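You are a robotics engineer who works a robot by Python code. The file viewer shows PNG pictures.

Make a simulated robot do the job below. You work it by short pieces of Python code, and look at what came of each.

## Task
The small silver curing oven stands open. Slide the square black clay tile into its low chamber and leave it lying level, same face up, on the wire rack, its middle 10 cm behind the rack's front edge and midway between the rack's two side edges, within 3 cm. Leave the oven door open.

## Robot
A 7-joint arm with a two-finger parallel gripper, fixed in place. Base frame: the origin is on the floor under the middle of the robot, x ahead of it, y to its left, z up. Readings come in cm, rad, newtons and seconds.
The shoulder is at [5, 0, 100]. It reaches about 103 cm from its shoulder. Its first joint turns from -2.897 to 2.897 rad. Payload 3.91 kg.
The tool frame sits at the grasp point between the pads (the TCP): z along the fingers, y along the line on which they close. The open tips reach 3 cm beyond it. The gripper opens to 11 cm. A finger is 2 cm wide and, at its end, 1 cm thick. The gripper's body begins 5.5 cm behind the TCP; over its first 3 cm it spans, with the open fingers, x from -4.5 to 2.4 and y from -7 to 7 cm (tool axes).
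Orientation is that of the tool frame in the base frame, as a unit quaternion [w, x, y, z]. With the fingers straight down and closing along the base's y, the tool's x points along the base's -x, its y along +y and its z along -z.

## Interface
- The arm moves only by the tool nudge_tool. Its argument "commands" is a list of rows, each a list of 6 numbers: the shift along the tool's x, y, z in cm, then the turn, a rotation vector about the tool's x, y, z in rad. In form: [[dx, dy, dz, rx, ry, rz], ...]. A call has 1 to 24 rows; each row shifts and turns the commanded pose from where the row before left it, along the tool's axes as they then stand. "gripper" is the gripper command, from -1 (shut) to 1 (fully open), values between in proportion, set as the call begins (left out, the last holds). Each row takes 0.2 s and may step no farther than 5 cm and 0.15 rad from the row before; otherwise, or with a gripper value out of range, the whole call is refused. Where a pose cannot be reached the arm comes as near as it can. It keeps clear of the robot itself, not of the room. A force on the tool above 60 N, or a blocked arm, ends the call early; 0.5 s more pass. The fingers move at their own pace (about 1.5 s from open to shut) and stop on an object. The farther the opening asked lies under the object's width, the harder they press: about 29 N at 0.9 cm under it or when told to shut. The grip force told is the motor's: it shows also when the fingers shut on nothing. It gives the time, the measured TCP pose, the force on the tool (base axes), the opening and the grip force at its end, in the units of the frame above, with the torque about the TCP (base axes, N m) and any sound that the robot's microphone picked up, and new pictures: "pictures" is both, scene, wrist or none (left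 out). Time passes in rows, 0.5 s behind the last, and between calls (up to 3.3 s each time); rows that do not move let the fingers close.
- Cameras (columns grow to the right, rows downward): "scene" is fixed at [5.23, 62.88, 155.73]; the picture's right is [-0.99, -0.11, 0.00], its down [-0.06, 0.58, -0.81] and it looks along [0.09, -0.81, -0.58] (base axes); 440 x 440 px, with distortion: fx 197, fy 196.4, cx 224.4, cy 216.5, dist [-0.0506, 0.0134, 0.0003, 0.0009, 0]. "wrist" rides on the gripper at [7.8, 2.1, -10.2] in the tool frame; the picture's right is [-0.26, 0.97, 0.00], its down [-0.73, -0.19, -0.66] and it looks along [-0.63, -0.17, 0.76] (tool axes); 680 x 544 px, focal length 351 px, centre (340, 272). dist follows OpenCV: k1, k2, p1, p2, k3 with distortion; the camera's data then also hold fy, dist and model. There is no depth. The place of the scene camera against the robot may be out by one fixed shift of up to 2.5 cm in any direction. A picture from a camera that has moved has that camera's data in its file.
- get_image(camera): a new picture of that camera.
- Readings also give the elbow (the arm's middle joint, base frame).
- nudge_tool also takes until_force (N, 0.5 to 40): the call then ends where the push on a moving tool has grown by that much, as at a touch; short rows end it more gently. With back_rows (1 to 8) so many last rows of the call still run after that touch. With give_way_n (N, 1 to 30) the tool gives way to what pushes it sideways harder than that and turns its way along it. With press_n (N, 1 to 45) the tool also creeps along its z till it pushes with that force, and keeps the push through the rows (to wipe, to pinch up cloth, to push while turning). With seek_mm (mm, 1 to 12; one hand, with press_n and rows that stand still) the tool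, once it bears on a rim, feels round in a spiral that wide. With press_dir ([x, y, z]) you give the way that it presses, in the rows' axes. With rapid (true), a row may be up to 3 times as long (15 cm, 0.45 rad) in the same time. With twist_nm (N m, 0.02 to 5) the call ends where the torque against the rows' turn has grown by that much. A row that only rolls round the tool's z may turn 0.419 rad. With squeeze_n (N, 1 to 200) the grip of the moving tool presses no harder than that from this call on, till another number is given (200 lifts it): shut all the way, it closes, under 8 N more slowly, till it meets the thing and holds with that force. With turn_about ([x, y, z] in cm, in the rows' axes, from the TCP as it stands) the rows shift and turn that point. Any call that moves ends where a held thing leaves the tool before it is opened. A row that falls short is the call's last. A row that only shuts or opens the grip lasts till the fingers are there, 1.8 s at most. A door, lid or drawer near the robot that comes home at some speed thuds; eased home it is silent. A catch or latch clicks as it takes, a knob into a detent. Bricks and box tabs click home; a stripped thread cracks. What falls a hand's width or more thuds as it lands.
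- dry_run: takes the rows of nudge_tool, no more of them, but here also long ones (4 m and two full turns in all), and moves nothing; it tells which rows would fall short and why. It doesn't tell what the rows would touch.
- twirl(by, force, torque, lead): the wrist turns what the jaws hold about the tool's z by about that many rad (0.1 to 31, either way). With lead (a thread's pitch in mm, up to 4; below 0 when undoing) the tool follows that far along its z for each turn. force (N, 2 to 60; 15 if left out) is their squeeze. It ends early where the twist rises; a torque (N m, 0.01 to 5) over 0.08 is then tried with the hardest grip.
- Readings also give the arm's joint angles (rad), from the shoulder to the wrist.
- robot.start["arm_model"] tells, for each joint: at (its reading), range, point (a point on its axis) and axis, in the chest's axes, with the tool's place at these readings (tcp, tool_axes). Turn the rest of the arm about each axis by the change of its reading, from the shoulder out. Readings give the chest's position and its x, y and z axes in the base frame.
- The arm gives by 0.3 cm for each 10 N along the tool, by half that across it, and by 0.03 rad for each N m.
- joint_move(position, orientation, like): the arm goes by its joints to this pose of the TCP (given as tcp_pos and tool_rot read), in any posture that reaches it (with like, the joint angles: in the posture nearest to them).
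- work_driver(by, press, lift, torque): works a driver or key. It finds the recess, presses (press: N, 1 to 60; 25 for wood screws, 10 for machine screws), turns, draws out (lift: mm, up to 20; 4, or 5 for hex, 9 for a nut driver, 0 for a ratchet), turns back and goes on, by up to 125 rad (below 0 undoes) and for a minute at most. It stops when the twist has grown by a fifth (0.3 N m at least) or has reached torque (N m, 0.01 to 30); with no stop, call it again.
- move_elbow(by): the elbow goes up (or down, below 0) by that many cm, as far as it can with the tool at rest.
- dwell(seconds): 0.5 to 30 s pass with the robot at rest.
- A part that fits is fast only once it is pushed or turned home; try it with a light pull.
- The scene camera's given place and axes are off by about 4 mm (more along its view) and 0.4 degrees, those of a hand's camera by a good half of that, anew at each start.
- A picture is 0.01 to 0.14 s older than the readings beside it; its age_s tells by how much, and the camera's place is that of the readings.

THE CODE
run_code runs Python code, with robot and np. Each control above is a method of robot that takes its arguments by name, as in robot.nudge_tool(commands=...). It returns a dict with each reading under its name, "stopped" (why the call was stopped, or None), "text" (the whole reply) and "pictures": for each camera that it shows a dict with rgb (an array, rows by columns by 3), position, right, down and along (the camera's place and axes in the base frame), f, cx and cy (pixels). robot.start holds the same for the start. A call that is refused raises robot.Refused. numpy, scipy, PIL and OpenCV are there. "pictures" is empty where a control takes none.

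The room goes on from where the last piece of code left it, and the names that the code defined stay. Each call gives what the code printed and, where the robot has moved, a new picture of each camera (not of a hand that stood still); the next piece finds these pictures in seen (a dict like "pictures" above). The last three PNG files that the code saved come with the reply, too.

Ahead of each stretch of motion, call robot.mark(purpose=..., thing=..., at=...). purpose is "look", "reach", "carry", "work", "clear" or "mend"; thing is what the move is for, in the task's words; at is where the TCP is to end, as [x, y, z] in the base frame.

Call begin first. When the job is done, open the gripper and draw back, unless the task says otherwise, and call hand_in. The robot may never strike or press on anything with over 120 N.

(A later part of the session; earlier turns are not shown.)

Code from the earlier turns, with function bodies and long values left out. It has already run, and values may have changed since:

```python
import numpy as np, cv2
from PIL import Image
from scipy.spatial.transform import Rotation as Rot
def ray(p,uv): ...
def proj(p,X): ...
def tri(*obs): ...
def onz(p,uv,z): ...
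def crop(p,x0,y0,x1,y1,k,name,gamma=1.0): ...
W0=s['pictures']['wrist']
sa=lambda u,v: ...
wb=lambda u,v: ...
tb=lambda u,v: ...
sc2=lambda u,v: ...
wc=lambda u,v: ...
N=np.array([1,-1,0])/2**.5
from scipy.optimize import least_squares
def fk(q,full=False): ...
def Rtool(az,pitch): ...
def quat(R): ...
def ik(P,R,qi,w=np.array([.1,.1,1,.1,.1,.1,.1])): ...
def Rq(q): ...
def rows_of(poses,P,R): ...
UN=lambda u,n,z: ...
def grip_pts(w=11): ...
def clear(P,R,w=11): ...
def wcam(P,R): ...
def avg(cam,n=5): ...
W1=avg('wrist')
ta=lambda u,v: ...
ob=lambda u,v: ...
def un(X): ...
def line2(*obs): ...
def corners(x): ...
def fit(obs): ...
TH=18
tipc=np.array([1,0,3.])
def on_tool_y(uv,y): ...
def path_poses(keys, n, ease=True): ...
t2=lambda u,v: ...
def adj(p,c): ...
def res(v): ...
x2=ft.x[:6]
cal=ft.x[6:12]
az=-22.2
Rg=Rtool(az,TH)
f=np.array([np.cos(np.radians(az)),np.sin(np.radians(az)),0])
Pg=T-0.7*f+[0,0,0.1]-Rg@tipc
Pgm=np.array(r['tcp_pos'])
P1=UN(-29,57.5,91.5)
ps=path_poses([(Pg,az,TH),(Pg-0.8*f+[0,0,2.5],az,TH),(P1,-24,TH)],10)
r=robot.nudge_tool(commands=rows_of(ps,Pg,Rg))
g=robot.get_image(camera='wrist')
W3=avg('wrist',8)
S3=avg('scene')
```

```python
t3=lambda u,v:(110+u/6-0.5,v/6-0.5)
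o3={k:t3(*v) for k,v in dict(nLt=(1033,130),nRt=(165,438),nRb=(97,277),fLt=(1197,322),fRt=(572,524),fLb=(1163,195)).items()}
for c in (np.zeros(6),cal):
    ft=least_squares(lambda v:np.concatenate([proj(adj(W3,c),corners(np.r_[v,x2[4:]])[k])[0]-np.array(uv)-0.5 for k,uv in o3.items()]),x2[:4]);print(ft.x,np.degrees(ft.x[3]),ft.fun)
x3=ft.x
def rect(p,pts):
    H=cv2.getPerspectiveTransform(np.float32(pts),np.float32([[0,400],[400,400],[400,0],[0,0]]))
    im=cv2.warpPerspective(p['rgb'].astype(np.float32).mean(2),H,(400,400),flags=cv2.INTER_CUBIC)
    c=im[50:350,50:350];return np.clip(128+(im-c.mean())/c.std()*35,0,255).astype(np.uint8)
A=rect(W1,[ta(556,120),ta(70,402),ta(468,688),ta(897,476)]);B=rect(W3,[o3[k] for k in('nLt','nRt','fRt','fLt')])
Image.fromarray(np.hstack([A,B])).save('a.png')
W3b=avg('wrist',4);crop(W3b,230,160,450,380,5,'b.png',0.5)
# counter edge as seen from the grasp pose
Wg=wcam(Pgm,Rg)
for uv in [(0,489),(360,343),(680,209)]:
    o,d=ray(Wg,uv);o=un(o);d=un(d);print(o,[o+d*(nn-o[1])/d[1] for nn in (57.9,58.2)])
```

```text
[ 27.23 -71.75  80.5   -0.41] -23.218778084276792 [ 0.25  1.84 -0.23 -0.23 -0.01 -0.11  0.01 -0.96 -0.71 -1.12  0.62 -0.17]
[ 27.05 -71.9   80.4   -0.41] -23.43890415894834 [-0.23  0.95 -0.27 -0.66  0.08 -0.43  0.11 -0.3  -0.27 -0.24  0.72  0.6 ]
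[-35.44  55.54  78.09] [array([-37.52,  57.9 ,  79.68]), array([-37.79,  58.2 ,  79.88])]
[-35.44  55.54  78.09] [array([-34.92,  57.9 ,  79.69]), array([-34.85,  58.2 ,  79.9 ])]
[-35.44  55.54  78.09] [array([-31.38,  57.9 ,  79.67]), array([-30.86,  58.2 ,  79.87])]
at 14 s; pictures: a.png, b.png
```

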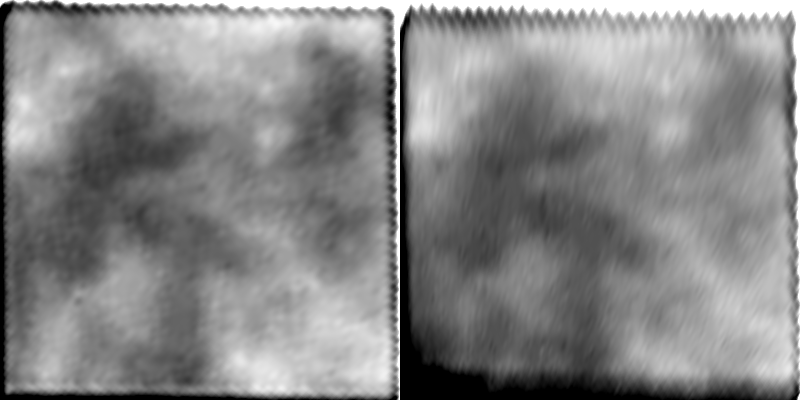

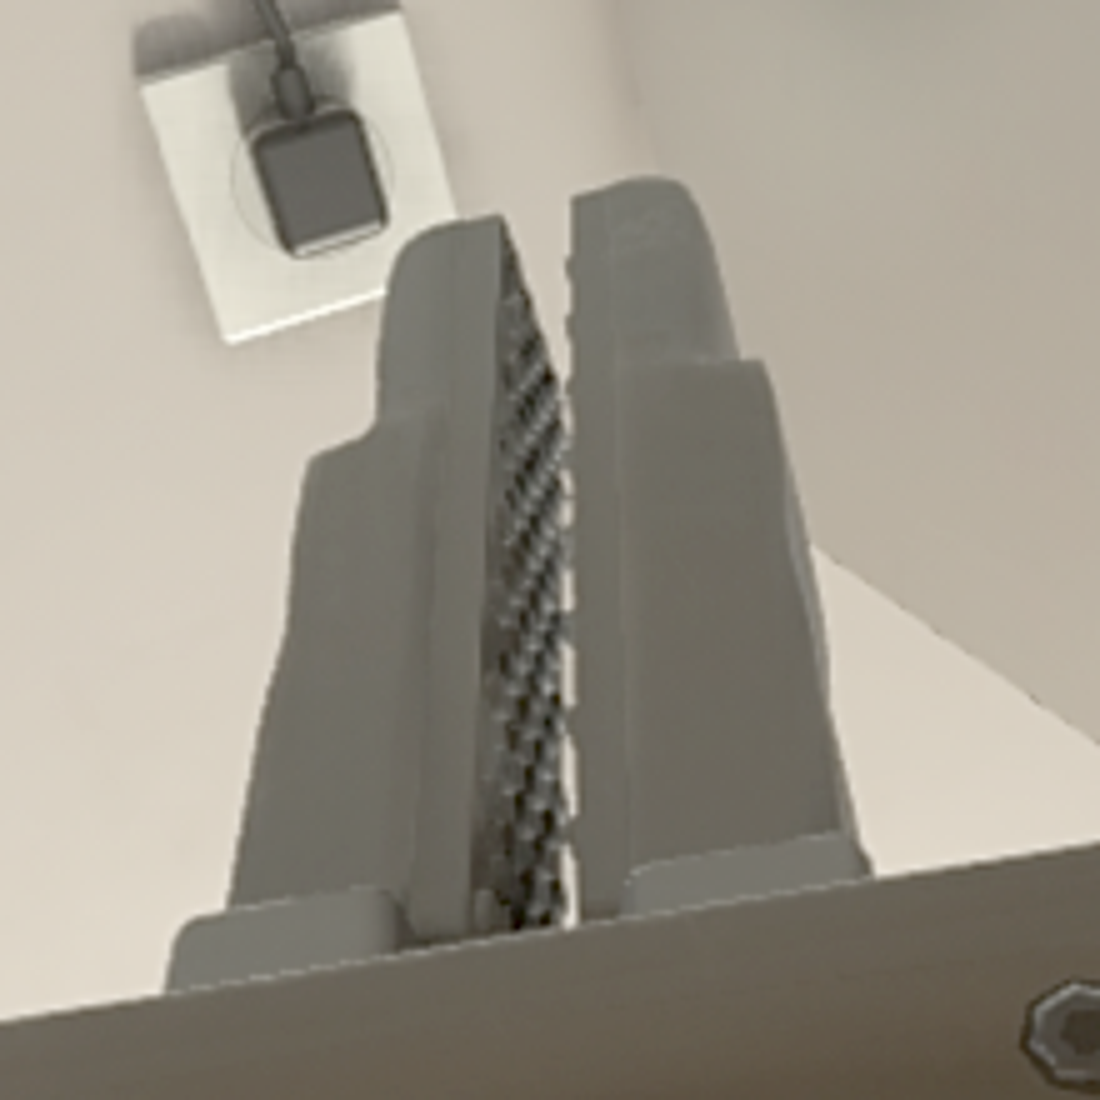

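```python
az=-23.3;Rg=Rtool(az,TH);f=np.array([np.cos(np.radians(az)),np.sin(np.radians(az)),0]);T=np.array([27.13,-71.85,80.34])
Pg=T+0.9*f-Rg@tipc
robot.mark(purpose='mend',thing='square black clay tile',at=Pg.tolist())
r=robot.dwell(seconds=0.5);print(r['text'])
Pc=np.array(r['tcp_pos']);Rc=Rq(r['tool_rot'])
ps=path_poses([(Pc,az,TH),(Pg-1.3*f+[0,0,3.6],az,TH),(Pg+[0,0,0.6],az,TH)],10)
ps+=[(Pg+[0,0,0.6-0.12*i],Rg) for i in range(1,13)]
print(Pg,un(wcam(Pg,Rg)['position']))
r=robot.nudge_tool(commands=rows_of(ps,Pc,Rc),gripper=0.65,squeeze_n=200,until_force=3.5);print(r['text'])
```

```text
t: 14.9
tcp_pos: [21.42, -64.55, 90.26]
tool_rot: [0.575, 0.165, 0.792, -0.119]
contact_force: [0.3, 0.4, 0.0]
mean force: [0.08, 0.08, 0.11]
ft_torque: [0.01, 0.01, 0.0]
width: 0.0
grasp_force: 22.5
joint angles: [1.681, 0.757, 0.106, 1.808, -1.47, -1.042, 0.6]
elbow: [2.18, -31.63, 127.79]
chest position: [0.14, 0.01, 99.93]
chest axes: [[1.0, 0.0, 0.0], [0.0, 1.0, 0.0001], [0.0, -0.0001, 1.0]]
[ 25.62 -71.2   82.22] [-34.95  56.52  78.06]
t: 22.2
tcp_pos: [25.58, -71.12, 81.8]
tool_rot: [0.575, 0.164, 0.793, -0.119]
contact_force: [-0.6, 0.6, 1.8]
ft_torque: [-0.01, 0.0, -0.02]
width: 9.12
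grasp_force: 0.0
joint angles: [1.602, 1.012, 0.106, 1.532, -1.438, -0.997, 0.611]
elbow: [4.17, -37.74, 118.9]
joints allow a turn about the tool's z of: [2.269, -3.665]
chest position: [0.14, 0.01, 99.93]
chest axes: [[1.0, 0.0, 0.0], [0.0, 1.0, 0.0], [0.0, 0.0, 1.0]]
stopped in row 21: the force on the tool changed by as much as was asked; the commanded pose now lies on the row's line, as far along as the tool got
at 22 s; pictures: scene, wrist
```

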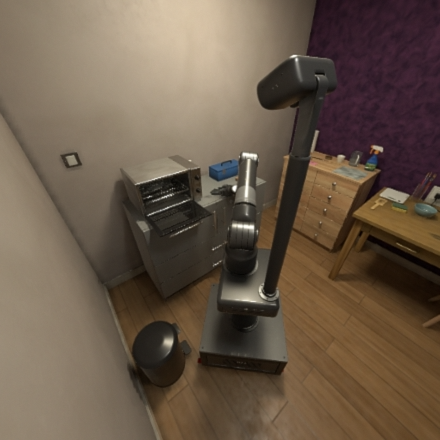

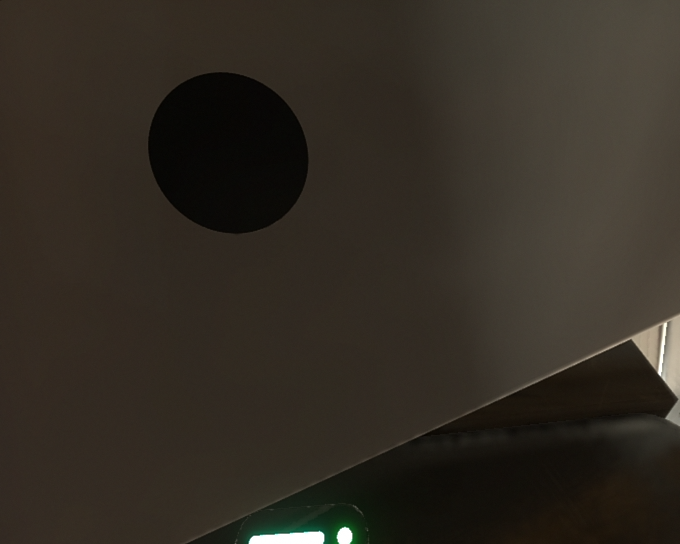

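```python
Pt=np.array(r['tcp_pos'])
print(line2((Wg,(360,343)),(wcam(Pt,Rg),(420,434))))
up=(Rg.T@np.array([0,0,0.07])).tolist()
r=robot.nudge_tool(commands=[up+[0,0,0]]+[[0]*6]*4,gripper=-1,pictures='none');print(r['text'])
```

```text
[58.55 80.13]
t: 24.0
tcp_pos: [25.58, -71.11, 81.84]
tool_rot: [0.574, 0.164, 0.793, -0.119]
contact_force: [0.1, 0.5, 2.3]
mean force: [0.2, 0.16, 1.53]
ft_torque: [0.03, -0.01, 0.01]
width: 6.95
grasp_force: 29.4
joint angles: [1.6, 1.011, 0.105, 1.532, -1.438, -0.997, 0.611]
elbow: [4.35, -37.68, 118.91]
joints allow a turn about the tool's z of: [2.269, -3.665]
chest position: [0.14, 0.01, 99.93]
chest axes: [[1.0, 0.0, 0.0], [0.0, 1.0, 0.0], [0.0, 0.0, 1.0]]
at 24 s; pictures: scene, wrist
```

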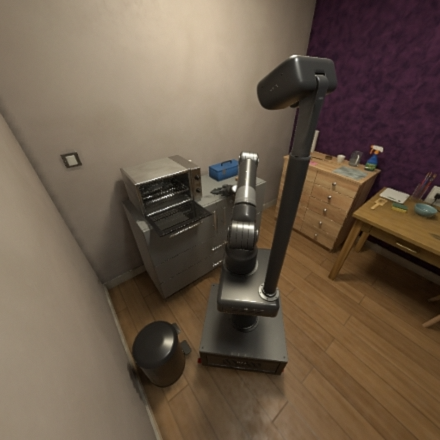

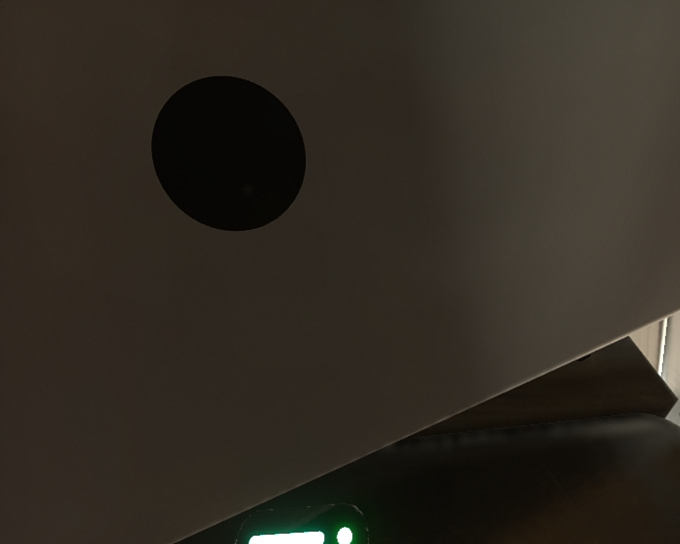

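```python
Pgm=np.array(r['tcp_pos']);Pc=Pgm.copy()
P1=Pc-1.0*f+[0,0,4.2]
ps=path_poses([(Pc,az,TH),(P1,az,TH)],7)
robot.mark(purpose='carry',thing='square black clay tile',at=P1.tolist())
r=robot.nudge_tool(commands=rows_of(ps,Pc,Rg));print(r['text']);print(P1)
W4=avg('wrist');crop(W4,170,100,490,340,4,'a.png',0.5)
```

```text
t: 25.7
tcp_pos: [24.61, -70.84, 86.14]
tool_rot: [0.574, 0.164, 0.793, -0.119]
contact_force: [0.6, -0.9, -1.5]
ft_torque: [0.0, 0.07, -0.01]
width: 6.95
grasp_force: 28.9
joint angles: [1.607, 0.927, 0.091, 1.573, -1.464, -1.009, 0.667]
elbow: [3.96, -35.94, 122.28]
joints allow a turn about the tool's z of: [2.269, -3.665]
chest position: [0.14, 0.01, 99.93]
chest axes: [[1.0, 0.0, 0.0], [0.0, 1.0, 0.0001], [0.0, -0.0001, 1.0]]
[ 24.66 -70.71  86.04]
at 26 s; pictures: scene, wrist, a.png
```

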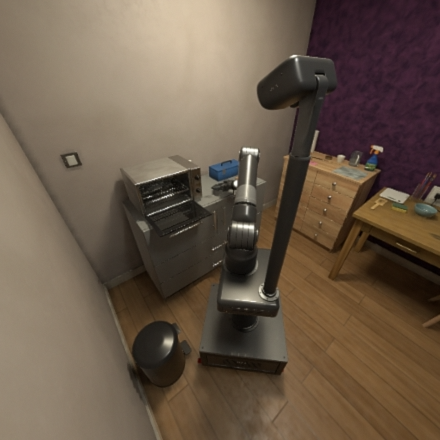

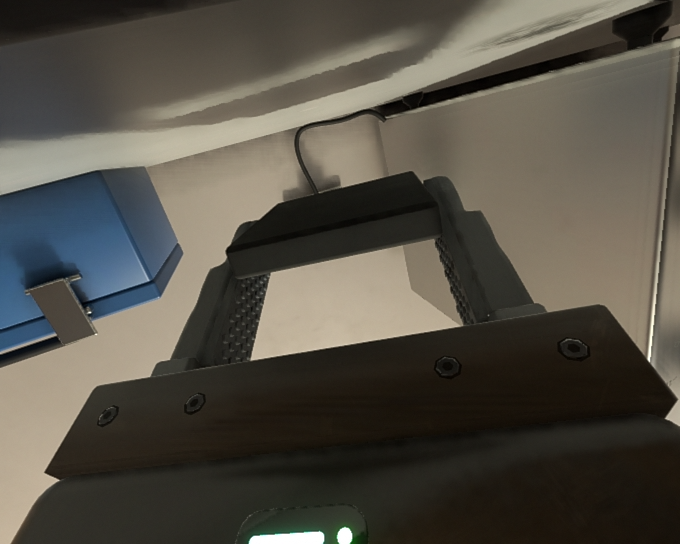

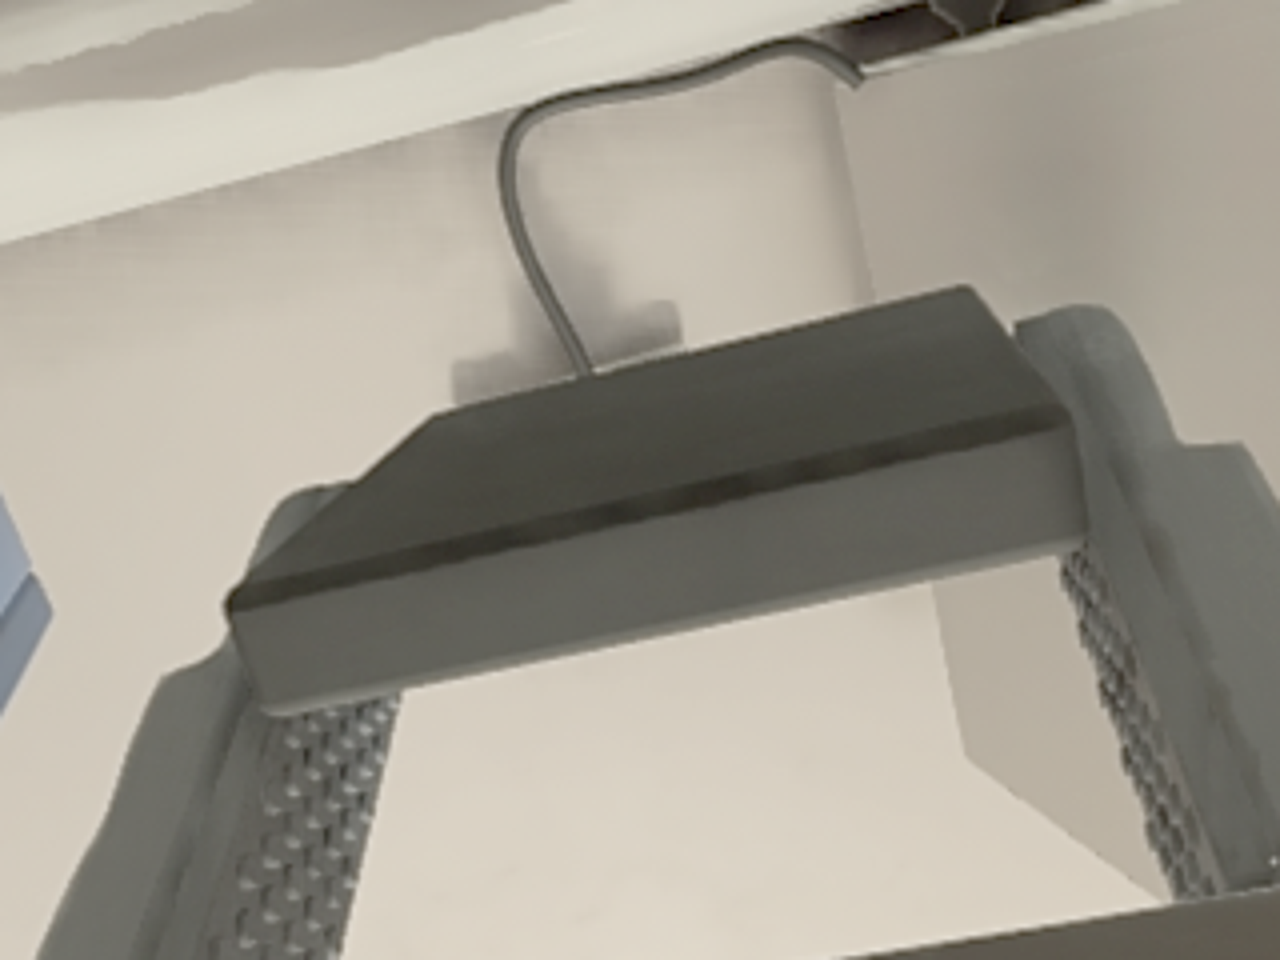

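```python
t4=lambda u,v:(170+u/4,100+v/4)
W4['R']=Rg;Pm=np.array(r['tcp_pos'])
o4=dict(nLb=(1072,405),nRb=(222,600),nLt=(1090,548),nRt=(265,720),fLb=(968,282),fRb=(435,414))
def tile_in_hand(W,Pm,azd,o4,c=np.zeros(6)):
    F=Rot.from_euler('z',azd,degrees=True).as_matrix()
    def rs(v):
        C=corners([0,0,0,0,6.95,v[6]]);Rr=Rot.from_rotvec(v[3:6]).as_matrix()
        return np.concatenate([proj(adj(W,c),Pm+F@(v[:3]+Rr@C[k]))[0]-t4(*uv) for k,uv in o4.items()])
    ft=least_squares(rs,[2,0,-1.8,0,0,0,1]);print(ft.x[:3],np.degrees(ft.x[3:6]),ft.x[6],np.abs(ft.fun).max())
tile_in_hand(W4,Pm,az,o4);tile_in_hand(W4,Pm,az,o4,cal)
for c in (np.zeros(6),cal):
    a0,a1=adj(W0,c),adj(W1,c)
    nz=line2((a0,wc(700,487)),(a1,ob(600,362)));print('rack',nz,un(onz(a0,wc(170,350),nz[1])),un(onz(a0,wc(1026,630),nz[1])))
P2=UN(8.5,60.5,95.6)
keys=[(P1,az,TH),(UN(-29.5,60,90.5),-24,TH),(UN(-21,55,94),-27,TH),(UN(-10,54.3,95.5),-32,TH),(UN(1,56,95.6),-39,TH),(P2,-45,TH)]
ps=path_poses(keys,22)
q=np.array(r['joint angles'])
for p,r_ in ps:
    q=ik(p,r_,q);fw=r_[:,2].copy();fw[2]=0;fw/=np.linalg.norm(fw)
    print(un(p),clear(p,r_,7),'tileN',round(max((p+5.3*fw+k*3.5*r_[:,1])@N for k in(-1,1)),1),'j4',round(q[3],2))
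rows=rows_of(ps,P1,Rg)
Ro=Rtool(-45,TH)
print(robot.dry_run(commands=rows_of(ps+[(UN(8.5,77.5,95),Ro),(UN(8.5,77.5,93.5),Ro)],P1,Rg))['text'])
```

```text
[ 2.07 -0.1  -1.45] [-0.2  -0.02  0.35] 1.1210109483182433 1.3002539708760992
[ 2.03 -0.28 -1.47] [-0.05  0.57  0.07] 1.1210109565450255 1.3002540065710946
rack [69.33 91.97] [-7.28 72.36 91.97] [24.58 69.94 91.97]
rack [69.45 91.71] [-7.81 72.58 91.71] [24.06 69.98 91.71]
[-32.32  66.49  86.6 ] {'oven': 9.8, 'knobs': 11.8, 'door': 18.0, 'counter': 2.5} tileN 72.7 j4 1.61
[-31.97  65.24  87.34] {'oven': 9.5, 'knobs': 11.4, 'door': 17.7, 'counter': 3.7} tileN 71.5 j4 1.66
[-31.5   63.76  88.22] {'oven': 9.2, 'knobs': 11.0, 'door': 17.4, 'counter': 5.2} tileN 70.0 j4 1.71
[-30.82  62.12  89.2 ] {'oven': 9.1, 'knobs': 10.3, 'door': 16.8, 'counter': 6.9} tileN 68.3 j4 1.77
[-29.82  60.42  90.24] {'oven': 9.0, 'knobs': 9.6, 'door': 16.1, 'counter': 8.0} tileN 66.6 j4 1.84
[-28.34  58.77  91.28] {'oven': 9.1, 'knobs': 8.8, 'door': 15.1, 'counter': 9.0} tileN 65.0 j4 1.92
[-26.37  57.27  92.27] {'oven': 9.2, 'knobs': 8.0, 'door': 13.7, 'counter': 10.0} tileN 63.4 j4 2.0
[-23.97  56.01  93.16] {'oven': 9.7, 'knobs': 7.4, 'door': 12.1, 'counter': 10.9} tileN 62.2 j4 2.09
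[-21.26  55.07  93.94] {'oven': 10.4, 'knobs': 7.4, 'door': 10.7, 'counter': 11.7} tileN 61.2 j4 2.17
[-18.41  54.5   94.55] {'oven': 9.5, 'knobs': 7.8, 'door': 9.6, 'counter': 12.3} tileN 60.6 j4 2.25
[-15.47  54.25  95.02] {'oven': 8.7, 'knobs': 6.8, 'door': 7.1, 'counter': 12.7} tileN 60.3 j4 2.32
[-12.49  54.22  95.33] {'oven': 8.6, 'knobs': 5.7, 'door': 5.3, 'counter': 13.1} tileN 60.2 j4 2.38
[-9.51 54.32 95.52] {'oven': 8.6, 'knobs': 5.6, 'door': 4.9, 'counter': 13.2} tileN 60.3 j4 2.42
[-6.58 54.48 95.61] {'oven': 8.5, 'knobs': 5.5, 'door': 4.6, 'counter': 13.3} tileN 60.4 j4 2.46
[-3.78 54.79 95.63] {'oven': 8.3, 'knobs': 5.7, 'door': 4.6, 'counter': 13.4} tileN 60.6 j4 2.49
[-1.19 55.3  95.62] {'oven': 7.9, 'knobs': 6.7, 'door': 4.5, 'counter': 13.3} tileN 61.0 j4 2.5
[ 1.13 56.05 95.6 ] {'oven': 7.3, 'knobs': 8.0, 'door': 4.5, 'counter': 13.3} tileN 61.7 j4 2.5
[ 3.16 57.01 95.59] {'oven': 6.5, 'knobs': 9.4, 'door': 4.5, 'counter': 13.3} tileN 62.6 j4 2.48
[ 4.91 58.03 95.59] {'oven': 5.6, 'knobs': 10.7, 'door': 4.5, 'counter': 13.3} tileN 63.5 j4 2.46
[ 6.38 59.01 95.59] {'oven': 4.7, 'knobs': 11.9, 'door': 4.5, 'counter': 13.3} tileN 64.4 j4 2.43
[ 7.59 59.85 95.6 ] {'oven': 3.9, 'knobs': 12.9, 'door': 4.5, 'counter': 12.7} tileN 65.2 j4 2.4
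[ 8.5 60.5 95.6] {'oven': 3.3, 'knobs': 13.4, 'door': 4.5, 'counter': 12.2} tileN 65.8 j4 2.38
every row is in reach
at 26 s; pictures: scene, wrist
```

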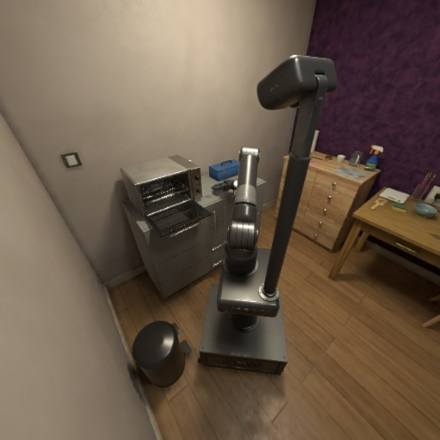

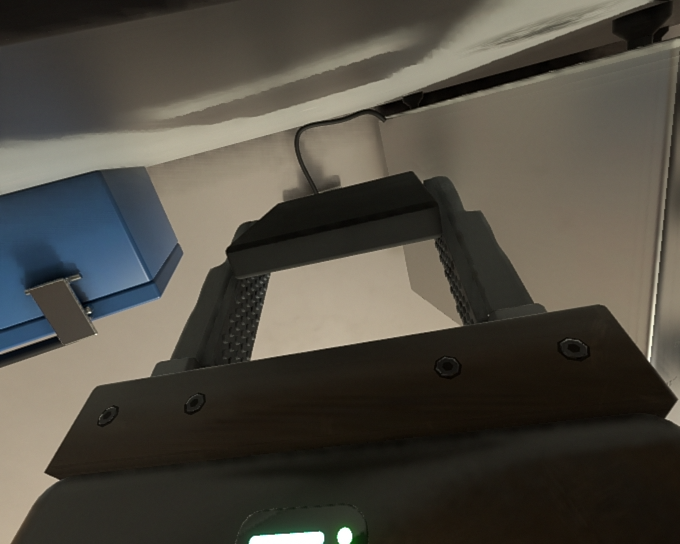

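```python
P2=UN(8.4,61,95.4)
keys[-1]=(P2,-45,TH)
ps=path_poses(keys,24)
robot.mark(purpose='carry',thing='square black clay tile',at=P2.tolist())
r=robot.nudge_tool(commands=rows_of(ps,P1,Rg));print(r['text']);print(P2,un(np.array(r['tcp_pos'])))
W5=avg('wrist');W5['R']=Ro;crop(W5,0,0,680,400,2,'a.png',0.5)
S5=avg('scene');crop(S5,115,145,240,245,10,'b.png',0.6)
```

```text
t: 30.9
tcp_pos: [49.03, -37.06, 95.49]
tool_rot: [0.541, 0.308, 0.75, -0.223]
contact_force: [0.2, -0.5, -0.8]
ft_torque: [-0.03, 0.0, -0.01]
width: 6.95
grasp_force: 28.8
joint angles: [0.976, 0.408, 0.349, 2.367, 0.208, -0.888, -0.225]
elbow: [17.11, -15.82, 137.2]
joints allow a turn about the tool's z of: [5.061, -5.236]
chest position: [0.15, 0.02, 99.93]
chest axes: [[1.0, 0.0, -0.0001], [0.0, 1.0, 0.0], [0.0001, 0.0, 1.0]]
[ 49.07 -37.19  95.4 ] [ 8.46 60.87 95.49]
at 31 s; pictures: scene, wrist, a.png, b.png
```

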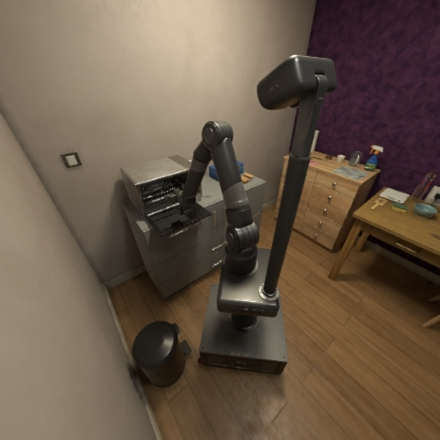

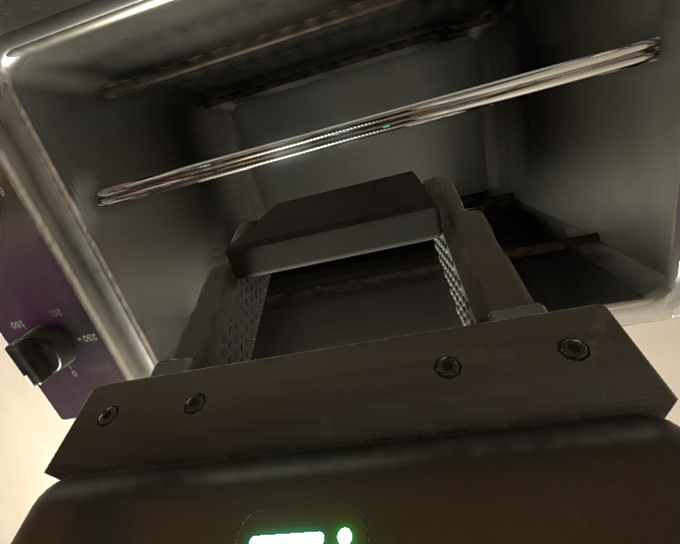

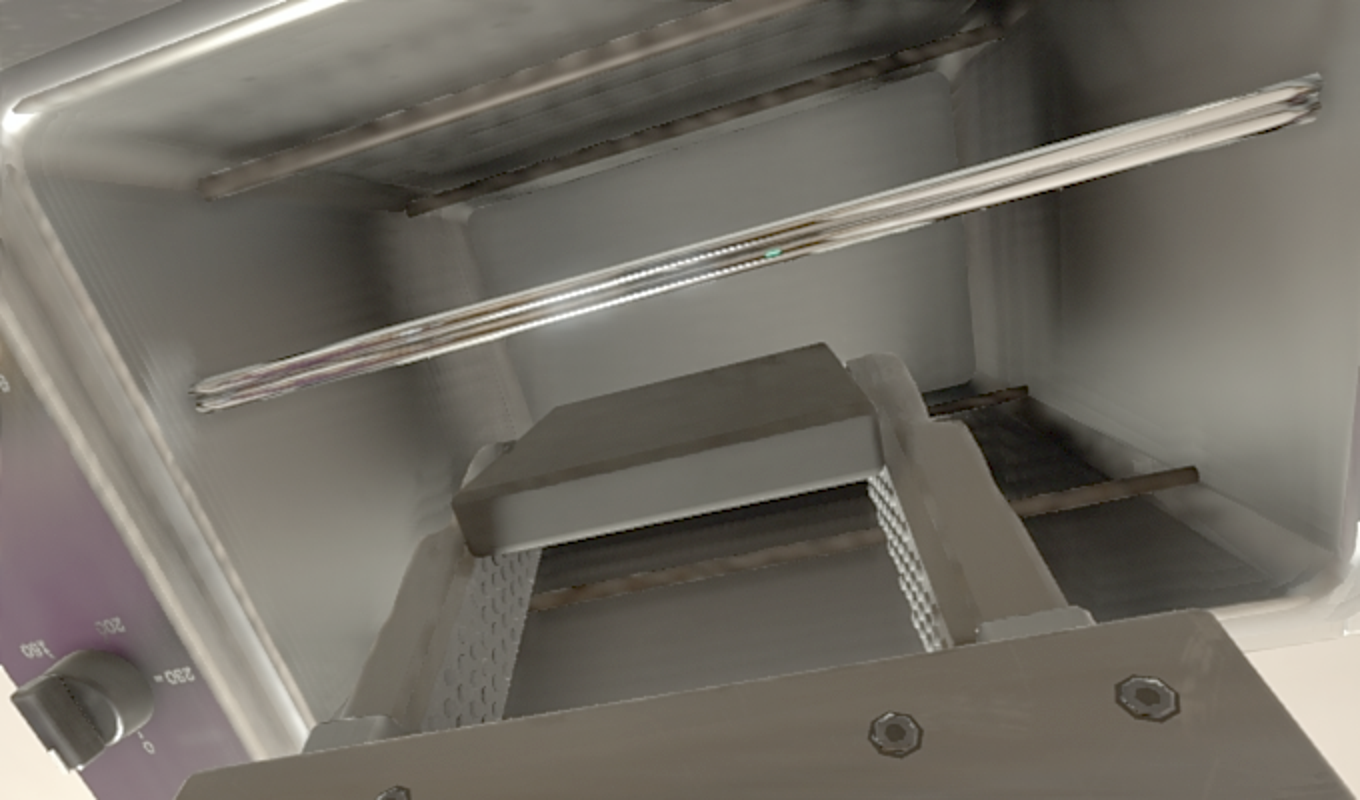

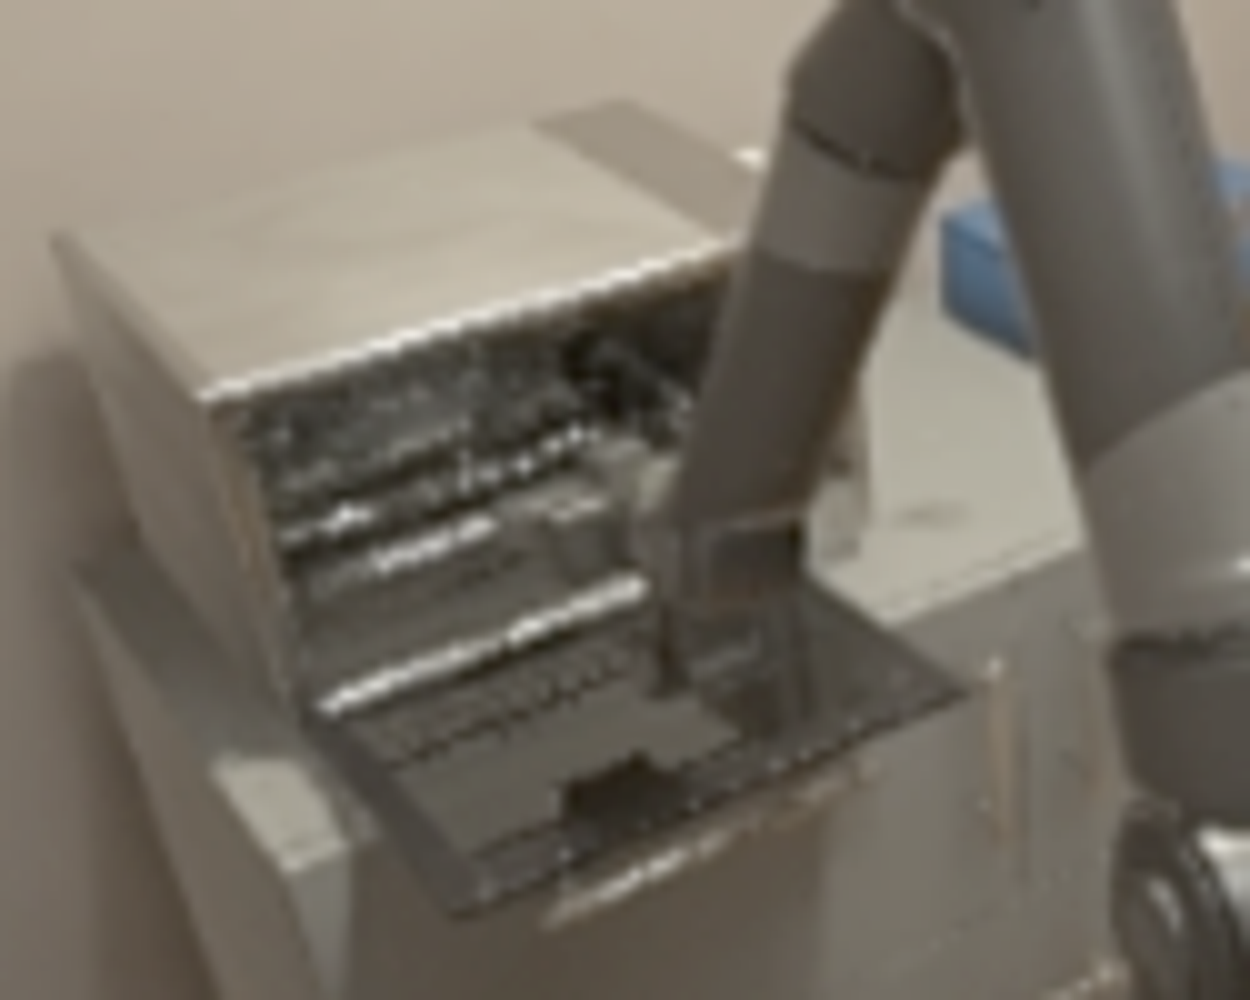

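```python
for c in (np.zeros(6),cal):
    a5,a1,a0=adj(W5,c),adj(W1,c),adj(W0,c)
    print('cam',un(a5['position']))
    for n,uv,nn in [('rack top',(760,268),69.4),('rack bottom',(750,236),69.4),('R end',(190,400),70.4),('L end',(1322,100),70.4),('opening top',(1270,603),68.5)]:
        o,d=ray(a5,np.array(uv)/2);o=un(o);d=un(d);print(n,o+d*(nn-o[1])/d[1])
    print('rod',line2((a5,(1100/2,494/2)),(a1,ob(700,838))),'rack front',line2((a5,(758/2,260/2)),(a1,ob(600,362)),(a0,wc(700,487))))
Pin=UN(8.3,77.2,94.7)
for X in [(-4.5,0,-5.5),(-4.5,0,-8.5),(-4.5,0,-11.5),(-4.5,0,-14),(2.4,0,-5.5),(7.8,2.1,-10.2)]: print(X,un(Pin+Ro@np.array(X)))
```

```text
cam [10.3  48.95 91.41]
rack top [10.79 69.4  92.15]
rack bottom [10.7  69.4  91.31]
R end [-7.76 70.4  91.65]
L end [25.05 70.4  91.74]
opening top [ 23.43  68.5  104.75]
rod [ 75.18 103.26] rack front [69.37 91.95]
cam [10.2  48.89 91.54]
rack top [10.59 69.4  92.07]
rack bottom [10.49 69.4  91.23]
R end [-8.1  70.4  91.51]
L end [24.84 70.4  91.69]
opening top [ 23.11  68.5  104.62]
rod [ 74.93 102.98] rack front [69.31 91.83]
(-4.5, 0, -5.5) [  8.3   73.36 100.68]
(-4.5, 0, -8.5) [  8.3   70.51 101.61]
(-4.5, 0, -11.5) [  8.3   67.65 102.53]
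(-4.5, 0, -14) [  8.3   65.28 103.31]
(2.4, 0, -5.5) [ 8.3  71.23 94.12]
(7.8, 2.1, -10.2) [10.4  65.09 90.43]
at 31 s; pictures: none, as the robot has not moved
```

```python
Pin=UN(8.5,77.15,94.4)
ps=[(UN(8.4+0.1*k/9,n_,z_),Ro) for k,(n_,z_) in enumerate([(62.5,95.3),(64.7,95.15),(67,95.05),(69.3,95),(71.6,94.95),(73.8,94.9),(75.6,94.85),(76.7,94.7),(77.15,94.4)],1)]
ps+=[(Pin-[0,0,0.12*i],Ro) for i in range(1,12)]
robot.mark(purpose='carry',thing='square black clay tile',at=UN(8.5,77.15,93.75).tolist())
r=robot.nudge_tool(commands=rows_of(ps,P2,Ro),until_force=3);print(r['text']);print(un(np.array(r['tcp_pos'])))
W6=avg('wrist');W6['R']=Ro;crop(W6,0,0,680,400,2,'a.png',0.5)
```

```text
t: 39.9
tcp_pos: [60.55, -48.5, 93.67]
tool_rot: [0.542, 0.309, 0.748, -0.227]
contact_force: [-0.7, 0.1, 1.2]
ft_torque: [0.11, -0.03, 0.02]
width: 6.95
grasp_force: 28.7
joint angles: [0.929, 0.675, 0.297, 1.894, 0.227, -0.695, -0.328]
elbow: [23.32, -22.82, 130.31]
joints allow a turn about the tool's z of: [5.236, -5.411]
chest position: [0.14, 0.02, 99.93]
chest axes: [[1.0, 0.0, 0.0], [0.0, 1.0, 0.0], [0.0, 0.0, 1.0]]
stopped in row 19: the force on the tool changed by as much as was asked; the commanded pose now lies on the row's line, as far along as the tool got
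[ 8.52 77.11 93.67]
at 40 s; pictures: scene, wrist, a.png
```

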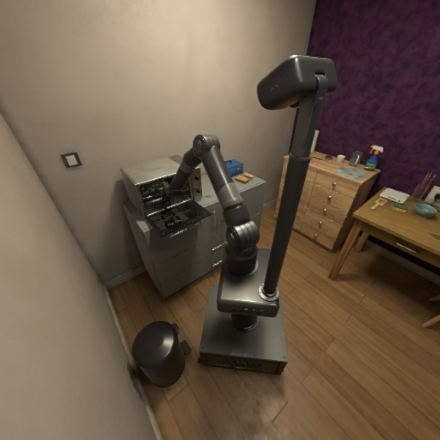

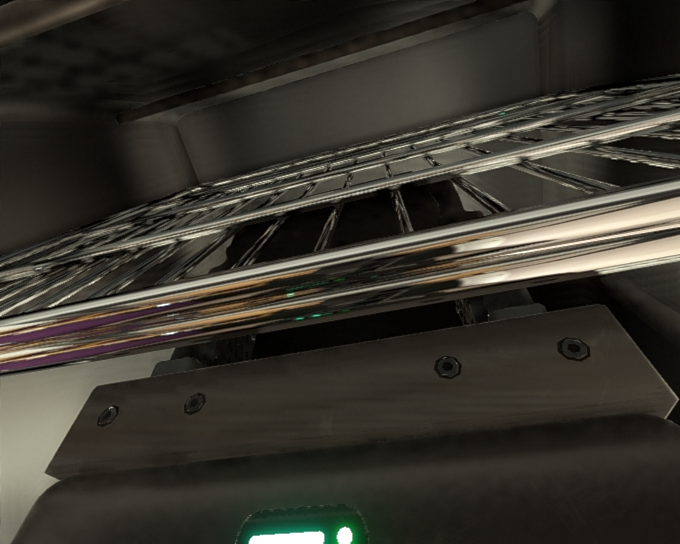

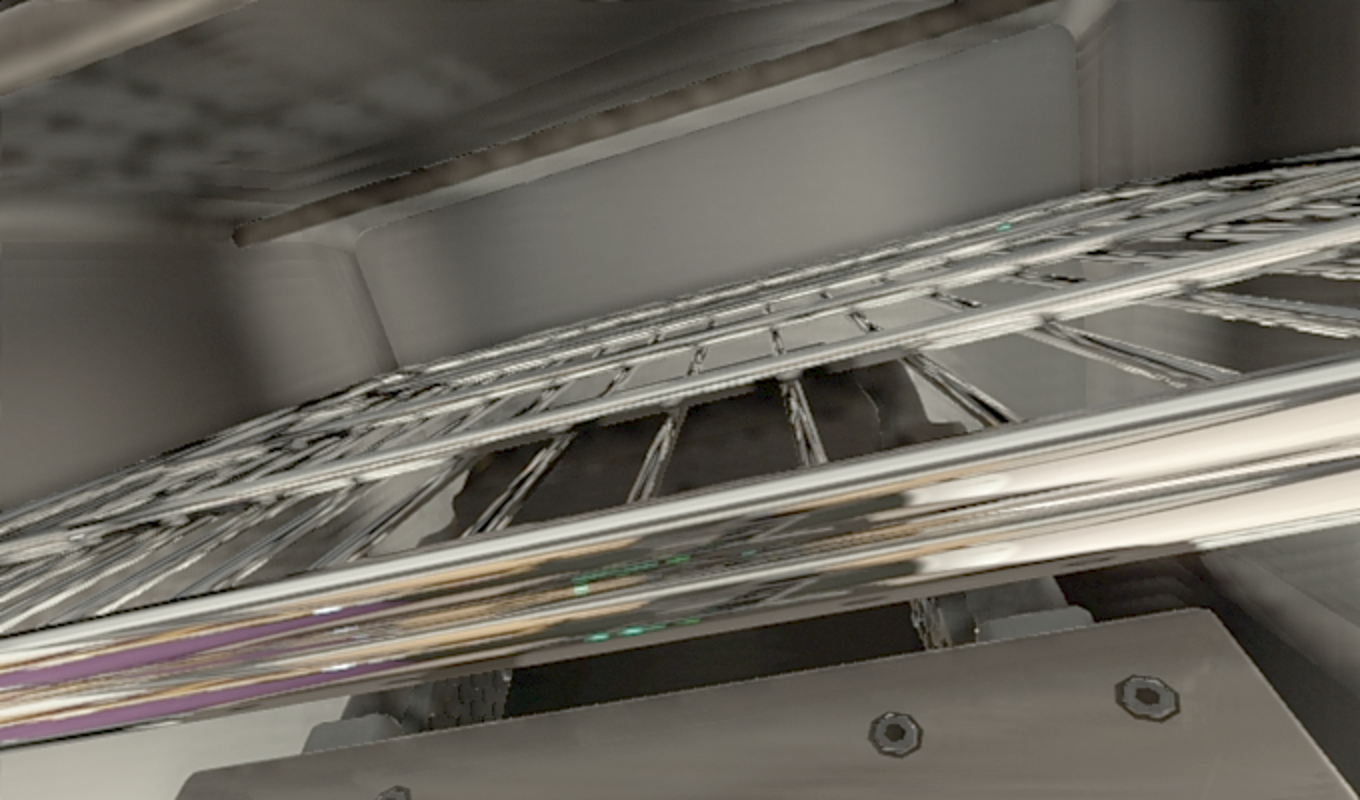

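```python
Pt=np.array(r['tcp_pos']);Pe=UN(8.5,57,102)
robot.mark(purpose='clear',thing='square black clay tile',at=Pe.tolist())
up=(Ro.T@np.array([0,0,0.06])).tolist()+[0,0,0]
r=robot.nudge_tool(commands=[up,up,up,up],gripper=0.62);print(r['text']);print(un(np.array(r['tcp_pos'])))
W7=avg('wrist');crop(W7,0,0,680,400,2,'a.png',0.5)
```

```text
t: 41.5
tcp_pos: [60.54, -48.68, 94.04]
tool_rot: [0.542, 0.309, 0.748, -0.227]
contact_force: [0.0, -0.4, 0.0]
ft_torque: [0.02, -0.03, -0.04]
width: 8.97
grasp_force: 0.1
joint angles: [0.929, 0.67, 0.297, 1.895, 0.229, -0.689, -0.328]
elbow: [23.55, -22.53, 130.6]
joints allow a turn about the tool's z of: [5.236, -5.411]
chest position: [0.14, 0.02, 99.93]
chest axes: [[1.0, 0.0, 0.0], [0.0, 1.0, 0.0], [0.0, 0.0, 1.0]]
[ 8.39 77.23 94.04]
at 42 s; pictures: scene, wrist, a.png
```

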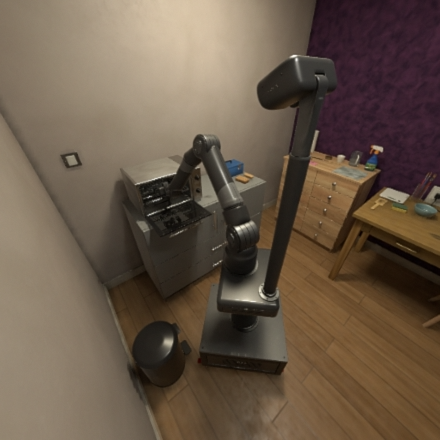

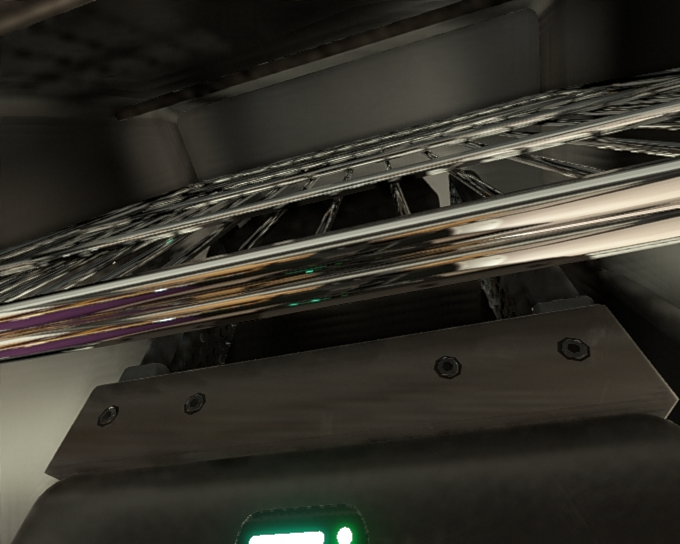

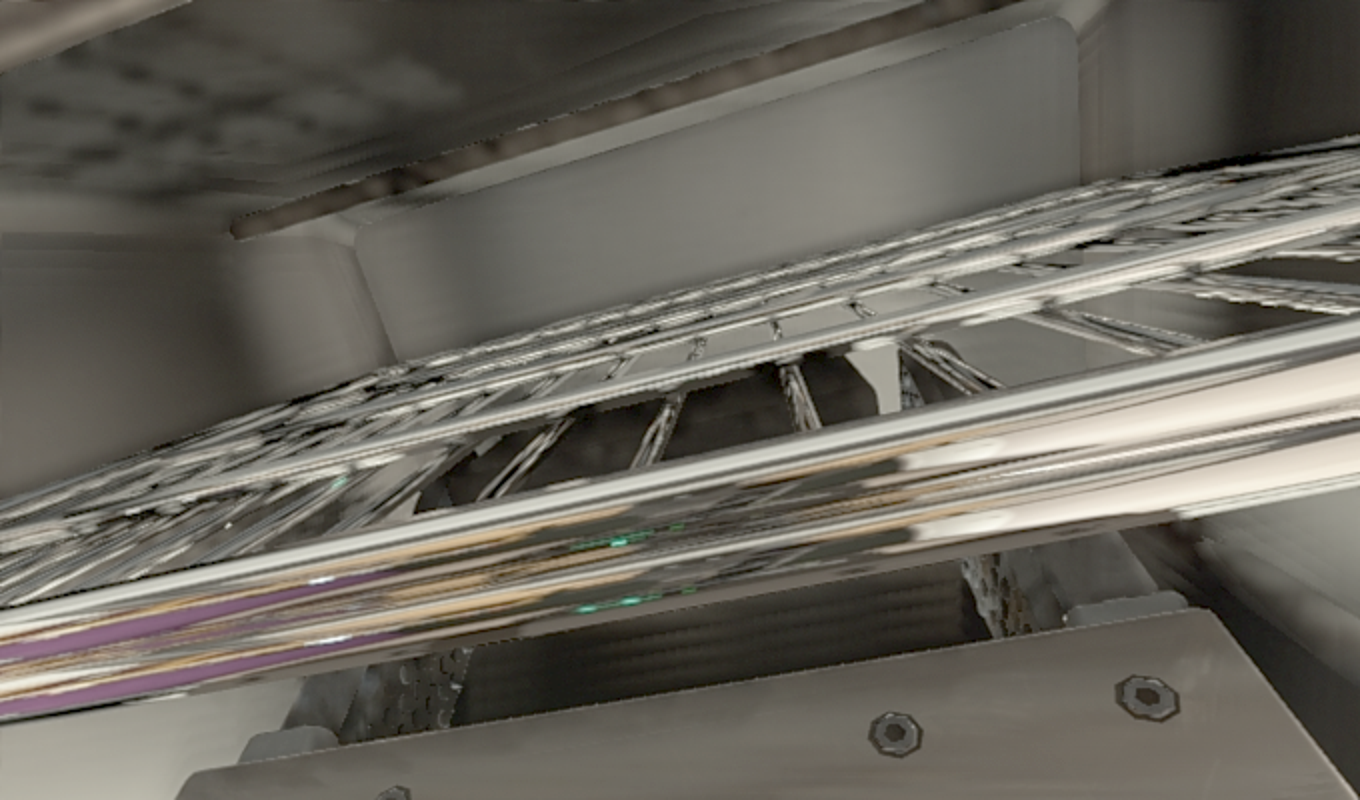

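```python
Pc=Pt+[0,0,0.24]
ps=[(UN(8.5,n_,z_),Ro) for n_,z_ in [(76.7,94.45),(75.5,94.85),(73.7,95.05),(71.5,95.2),(69,95.4),(66.4,95.9),(63.9,96.9),(61.6,98.3),(59.6,99.8),(58,101.1),(57,102)]]
r=robot.nudge_tool(commands=rows_of(ps,Pc,Ro),gripper=1);print(r['text']);print(un(np.array(r['tcp_pos'])))
W8=avg('wrist',8);W8['R']=Ro;crop(W8,0,0,680,400,2,'a.png',0.5);crop(W8,260,10,440,110,7,'b.png',0.5)
S8=avg('scene');crop(S8,115,145,240,245,10,'c.png',0.6)
```

```text
t: 44.1
tcp_pos: [46.15, -34.24, 101.78]
tool_rot: [0.542, 0.309, 0.748, -0.227]
contact_force: [0.3, 0.1, -0.3]
ft_torque: [0.01, 0.01, 0.01]
width: 10.99
grasp_force: 0.0
joint angles: [0.955, 0.171, 0.332, 2.452, 0.248, -0.749, -0.192]
elbow: [12.41, -8.06, 140.69]
joints allow a turn about the tool's z of: [5.236, -2.967]
chest position: [0.14, 0.02, 99.93]
chest axes: [[1.0, 0.0, 0.0], [0.0, 1.0, 0.0], [0.0, 0.0, 1.0]]
[  8.42  56.84 101.78]
at 44 s; pictures: scene, wrist, a.png, b.png, c.png
```

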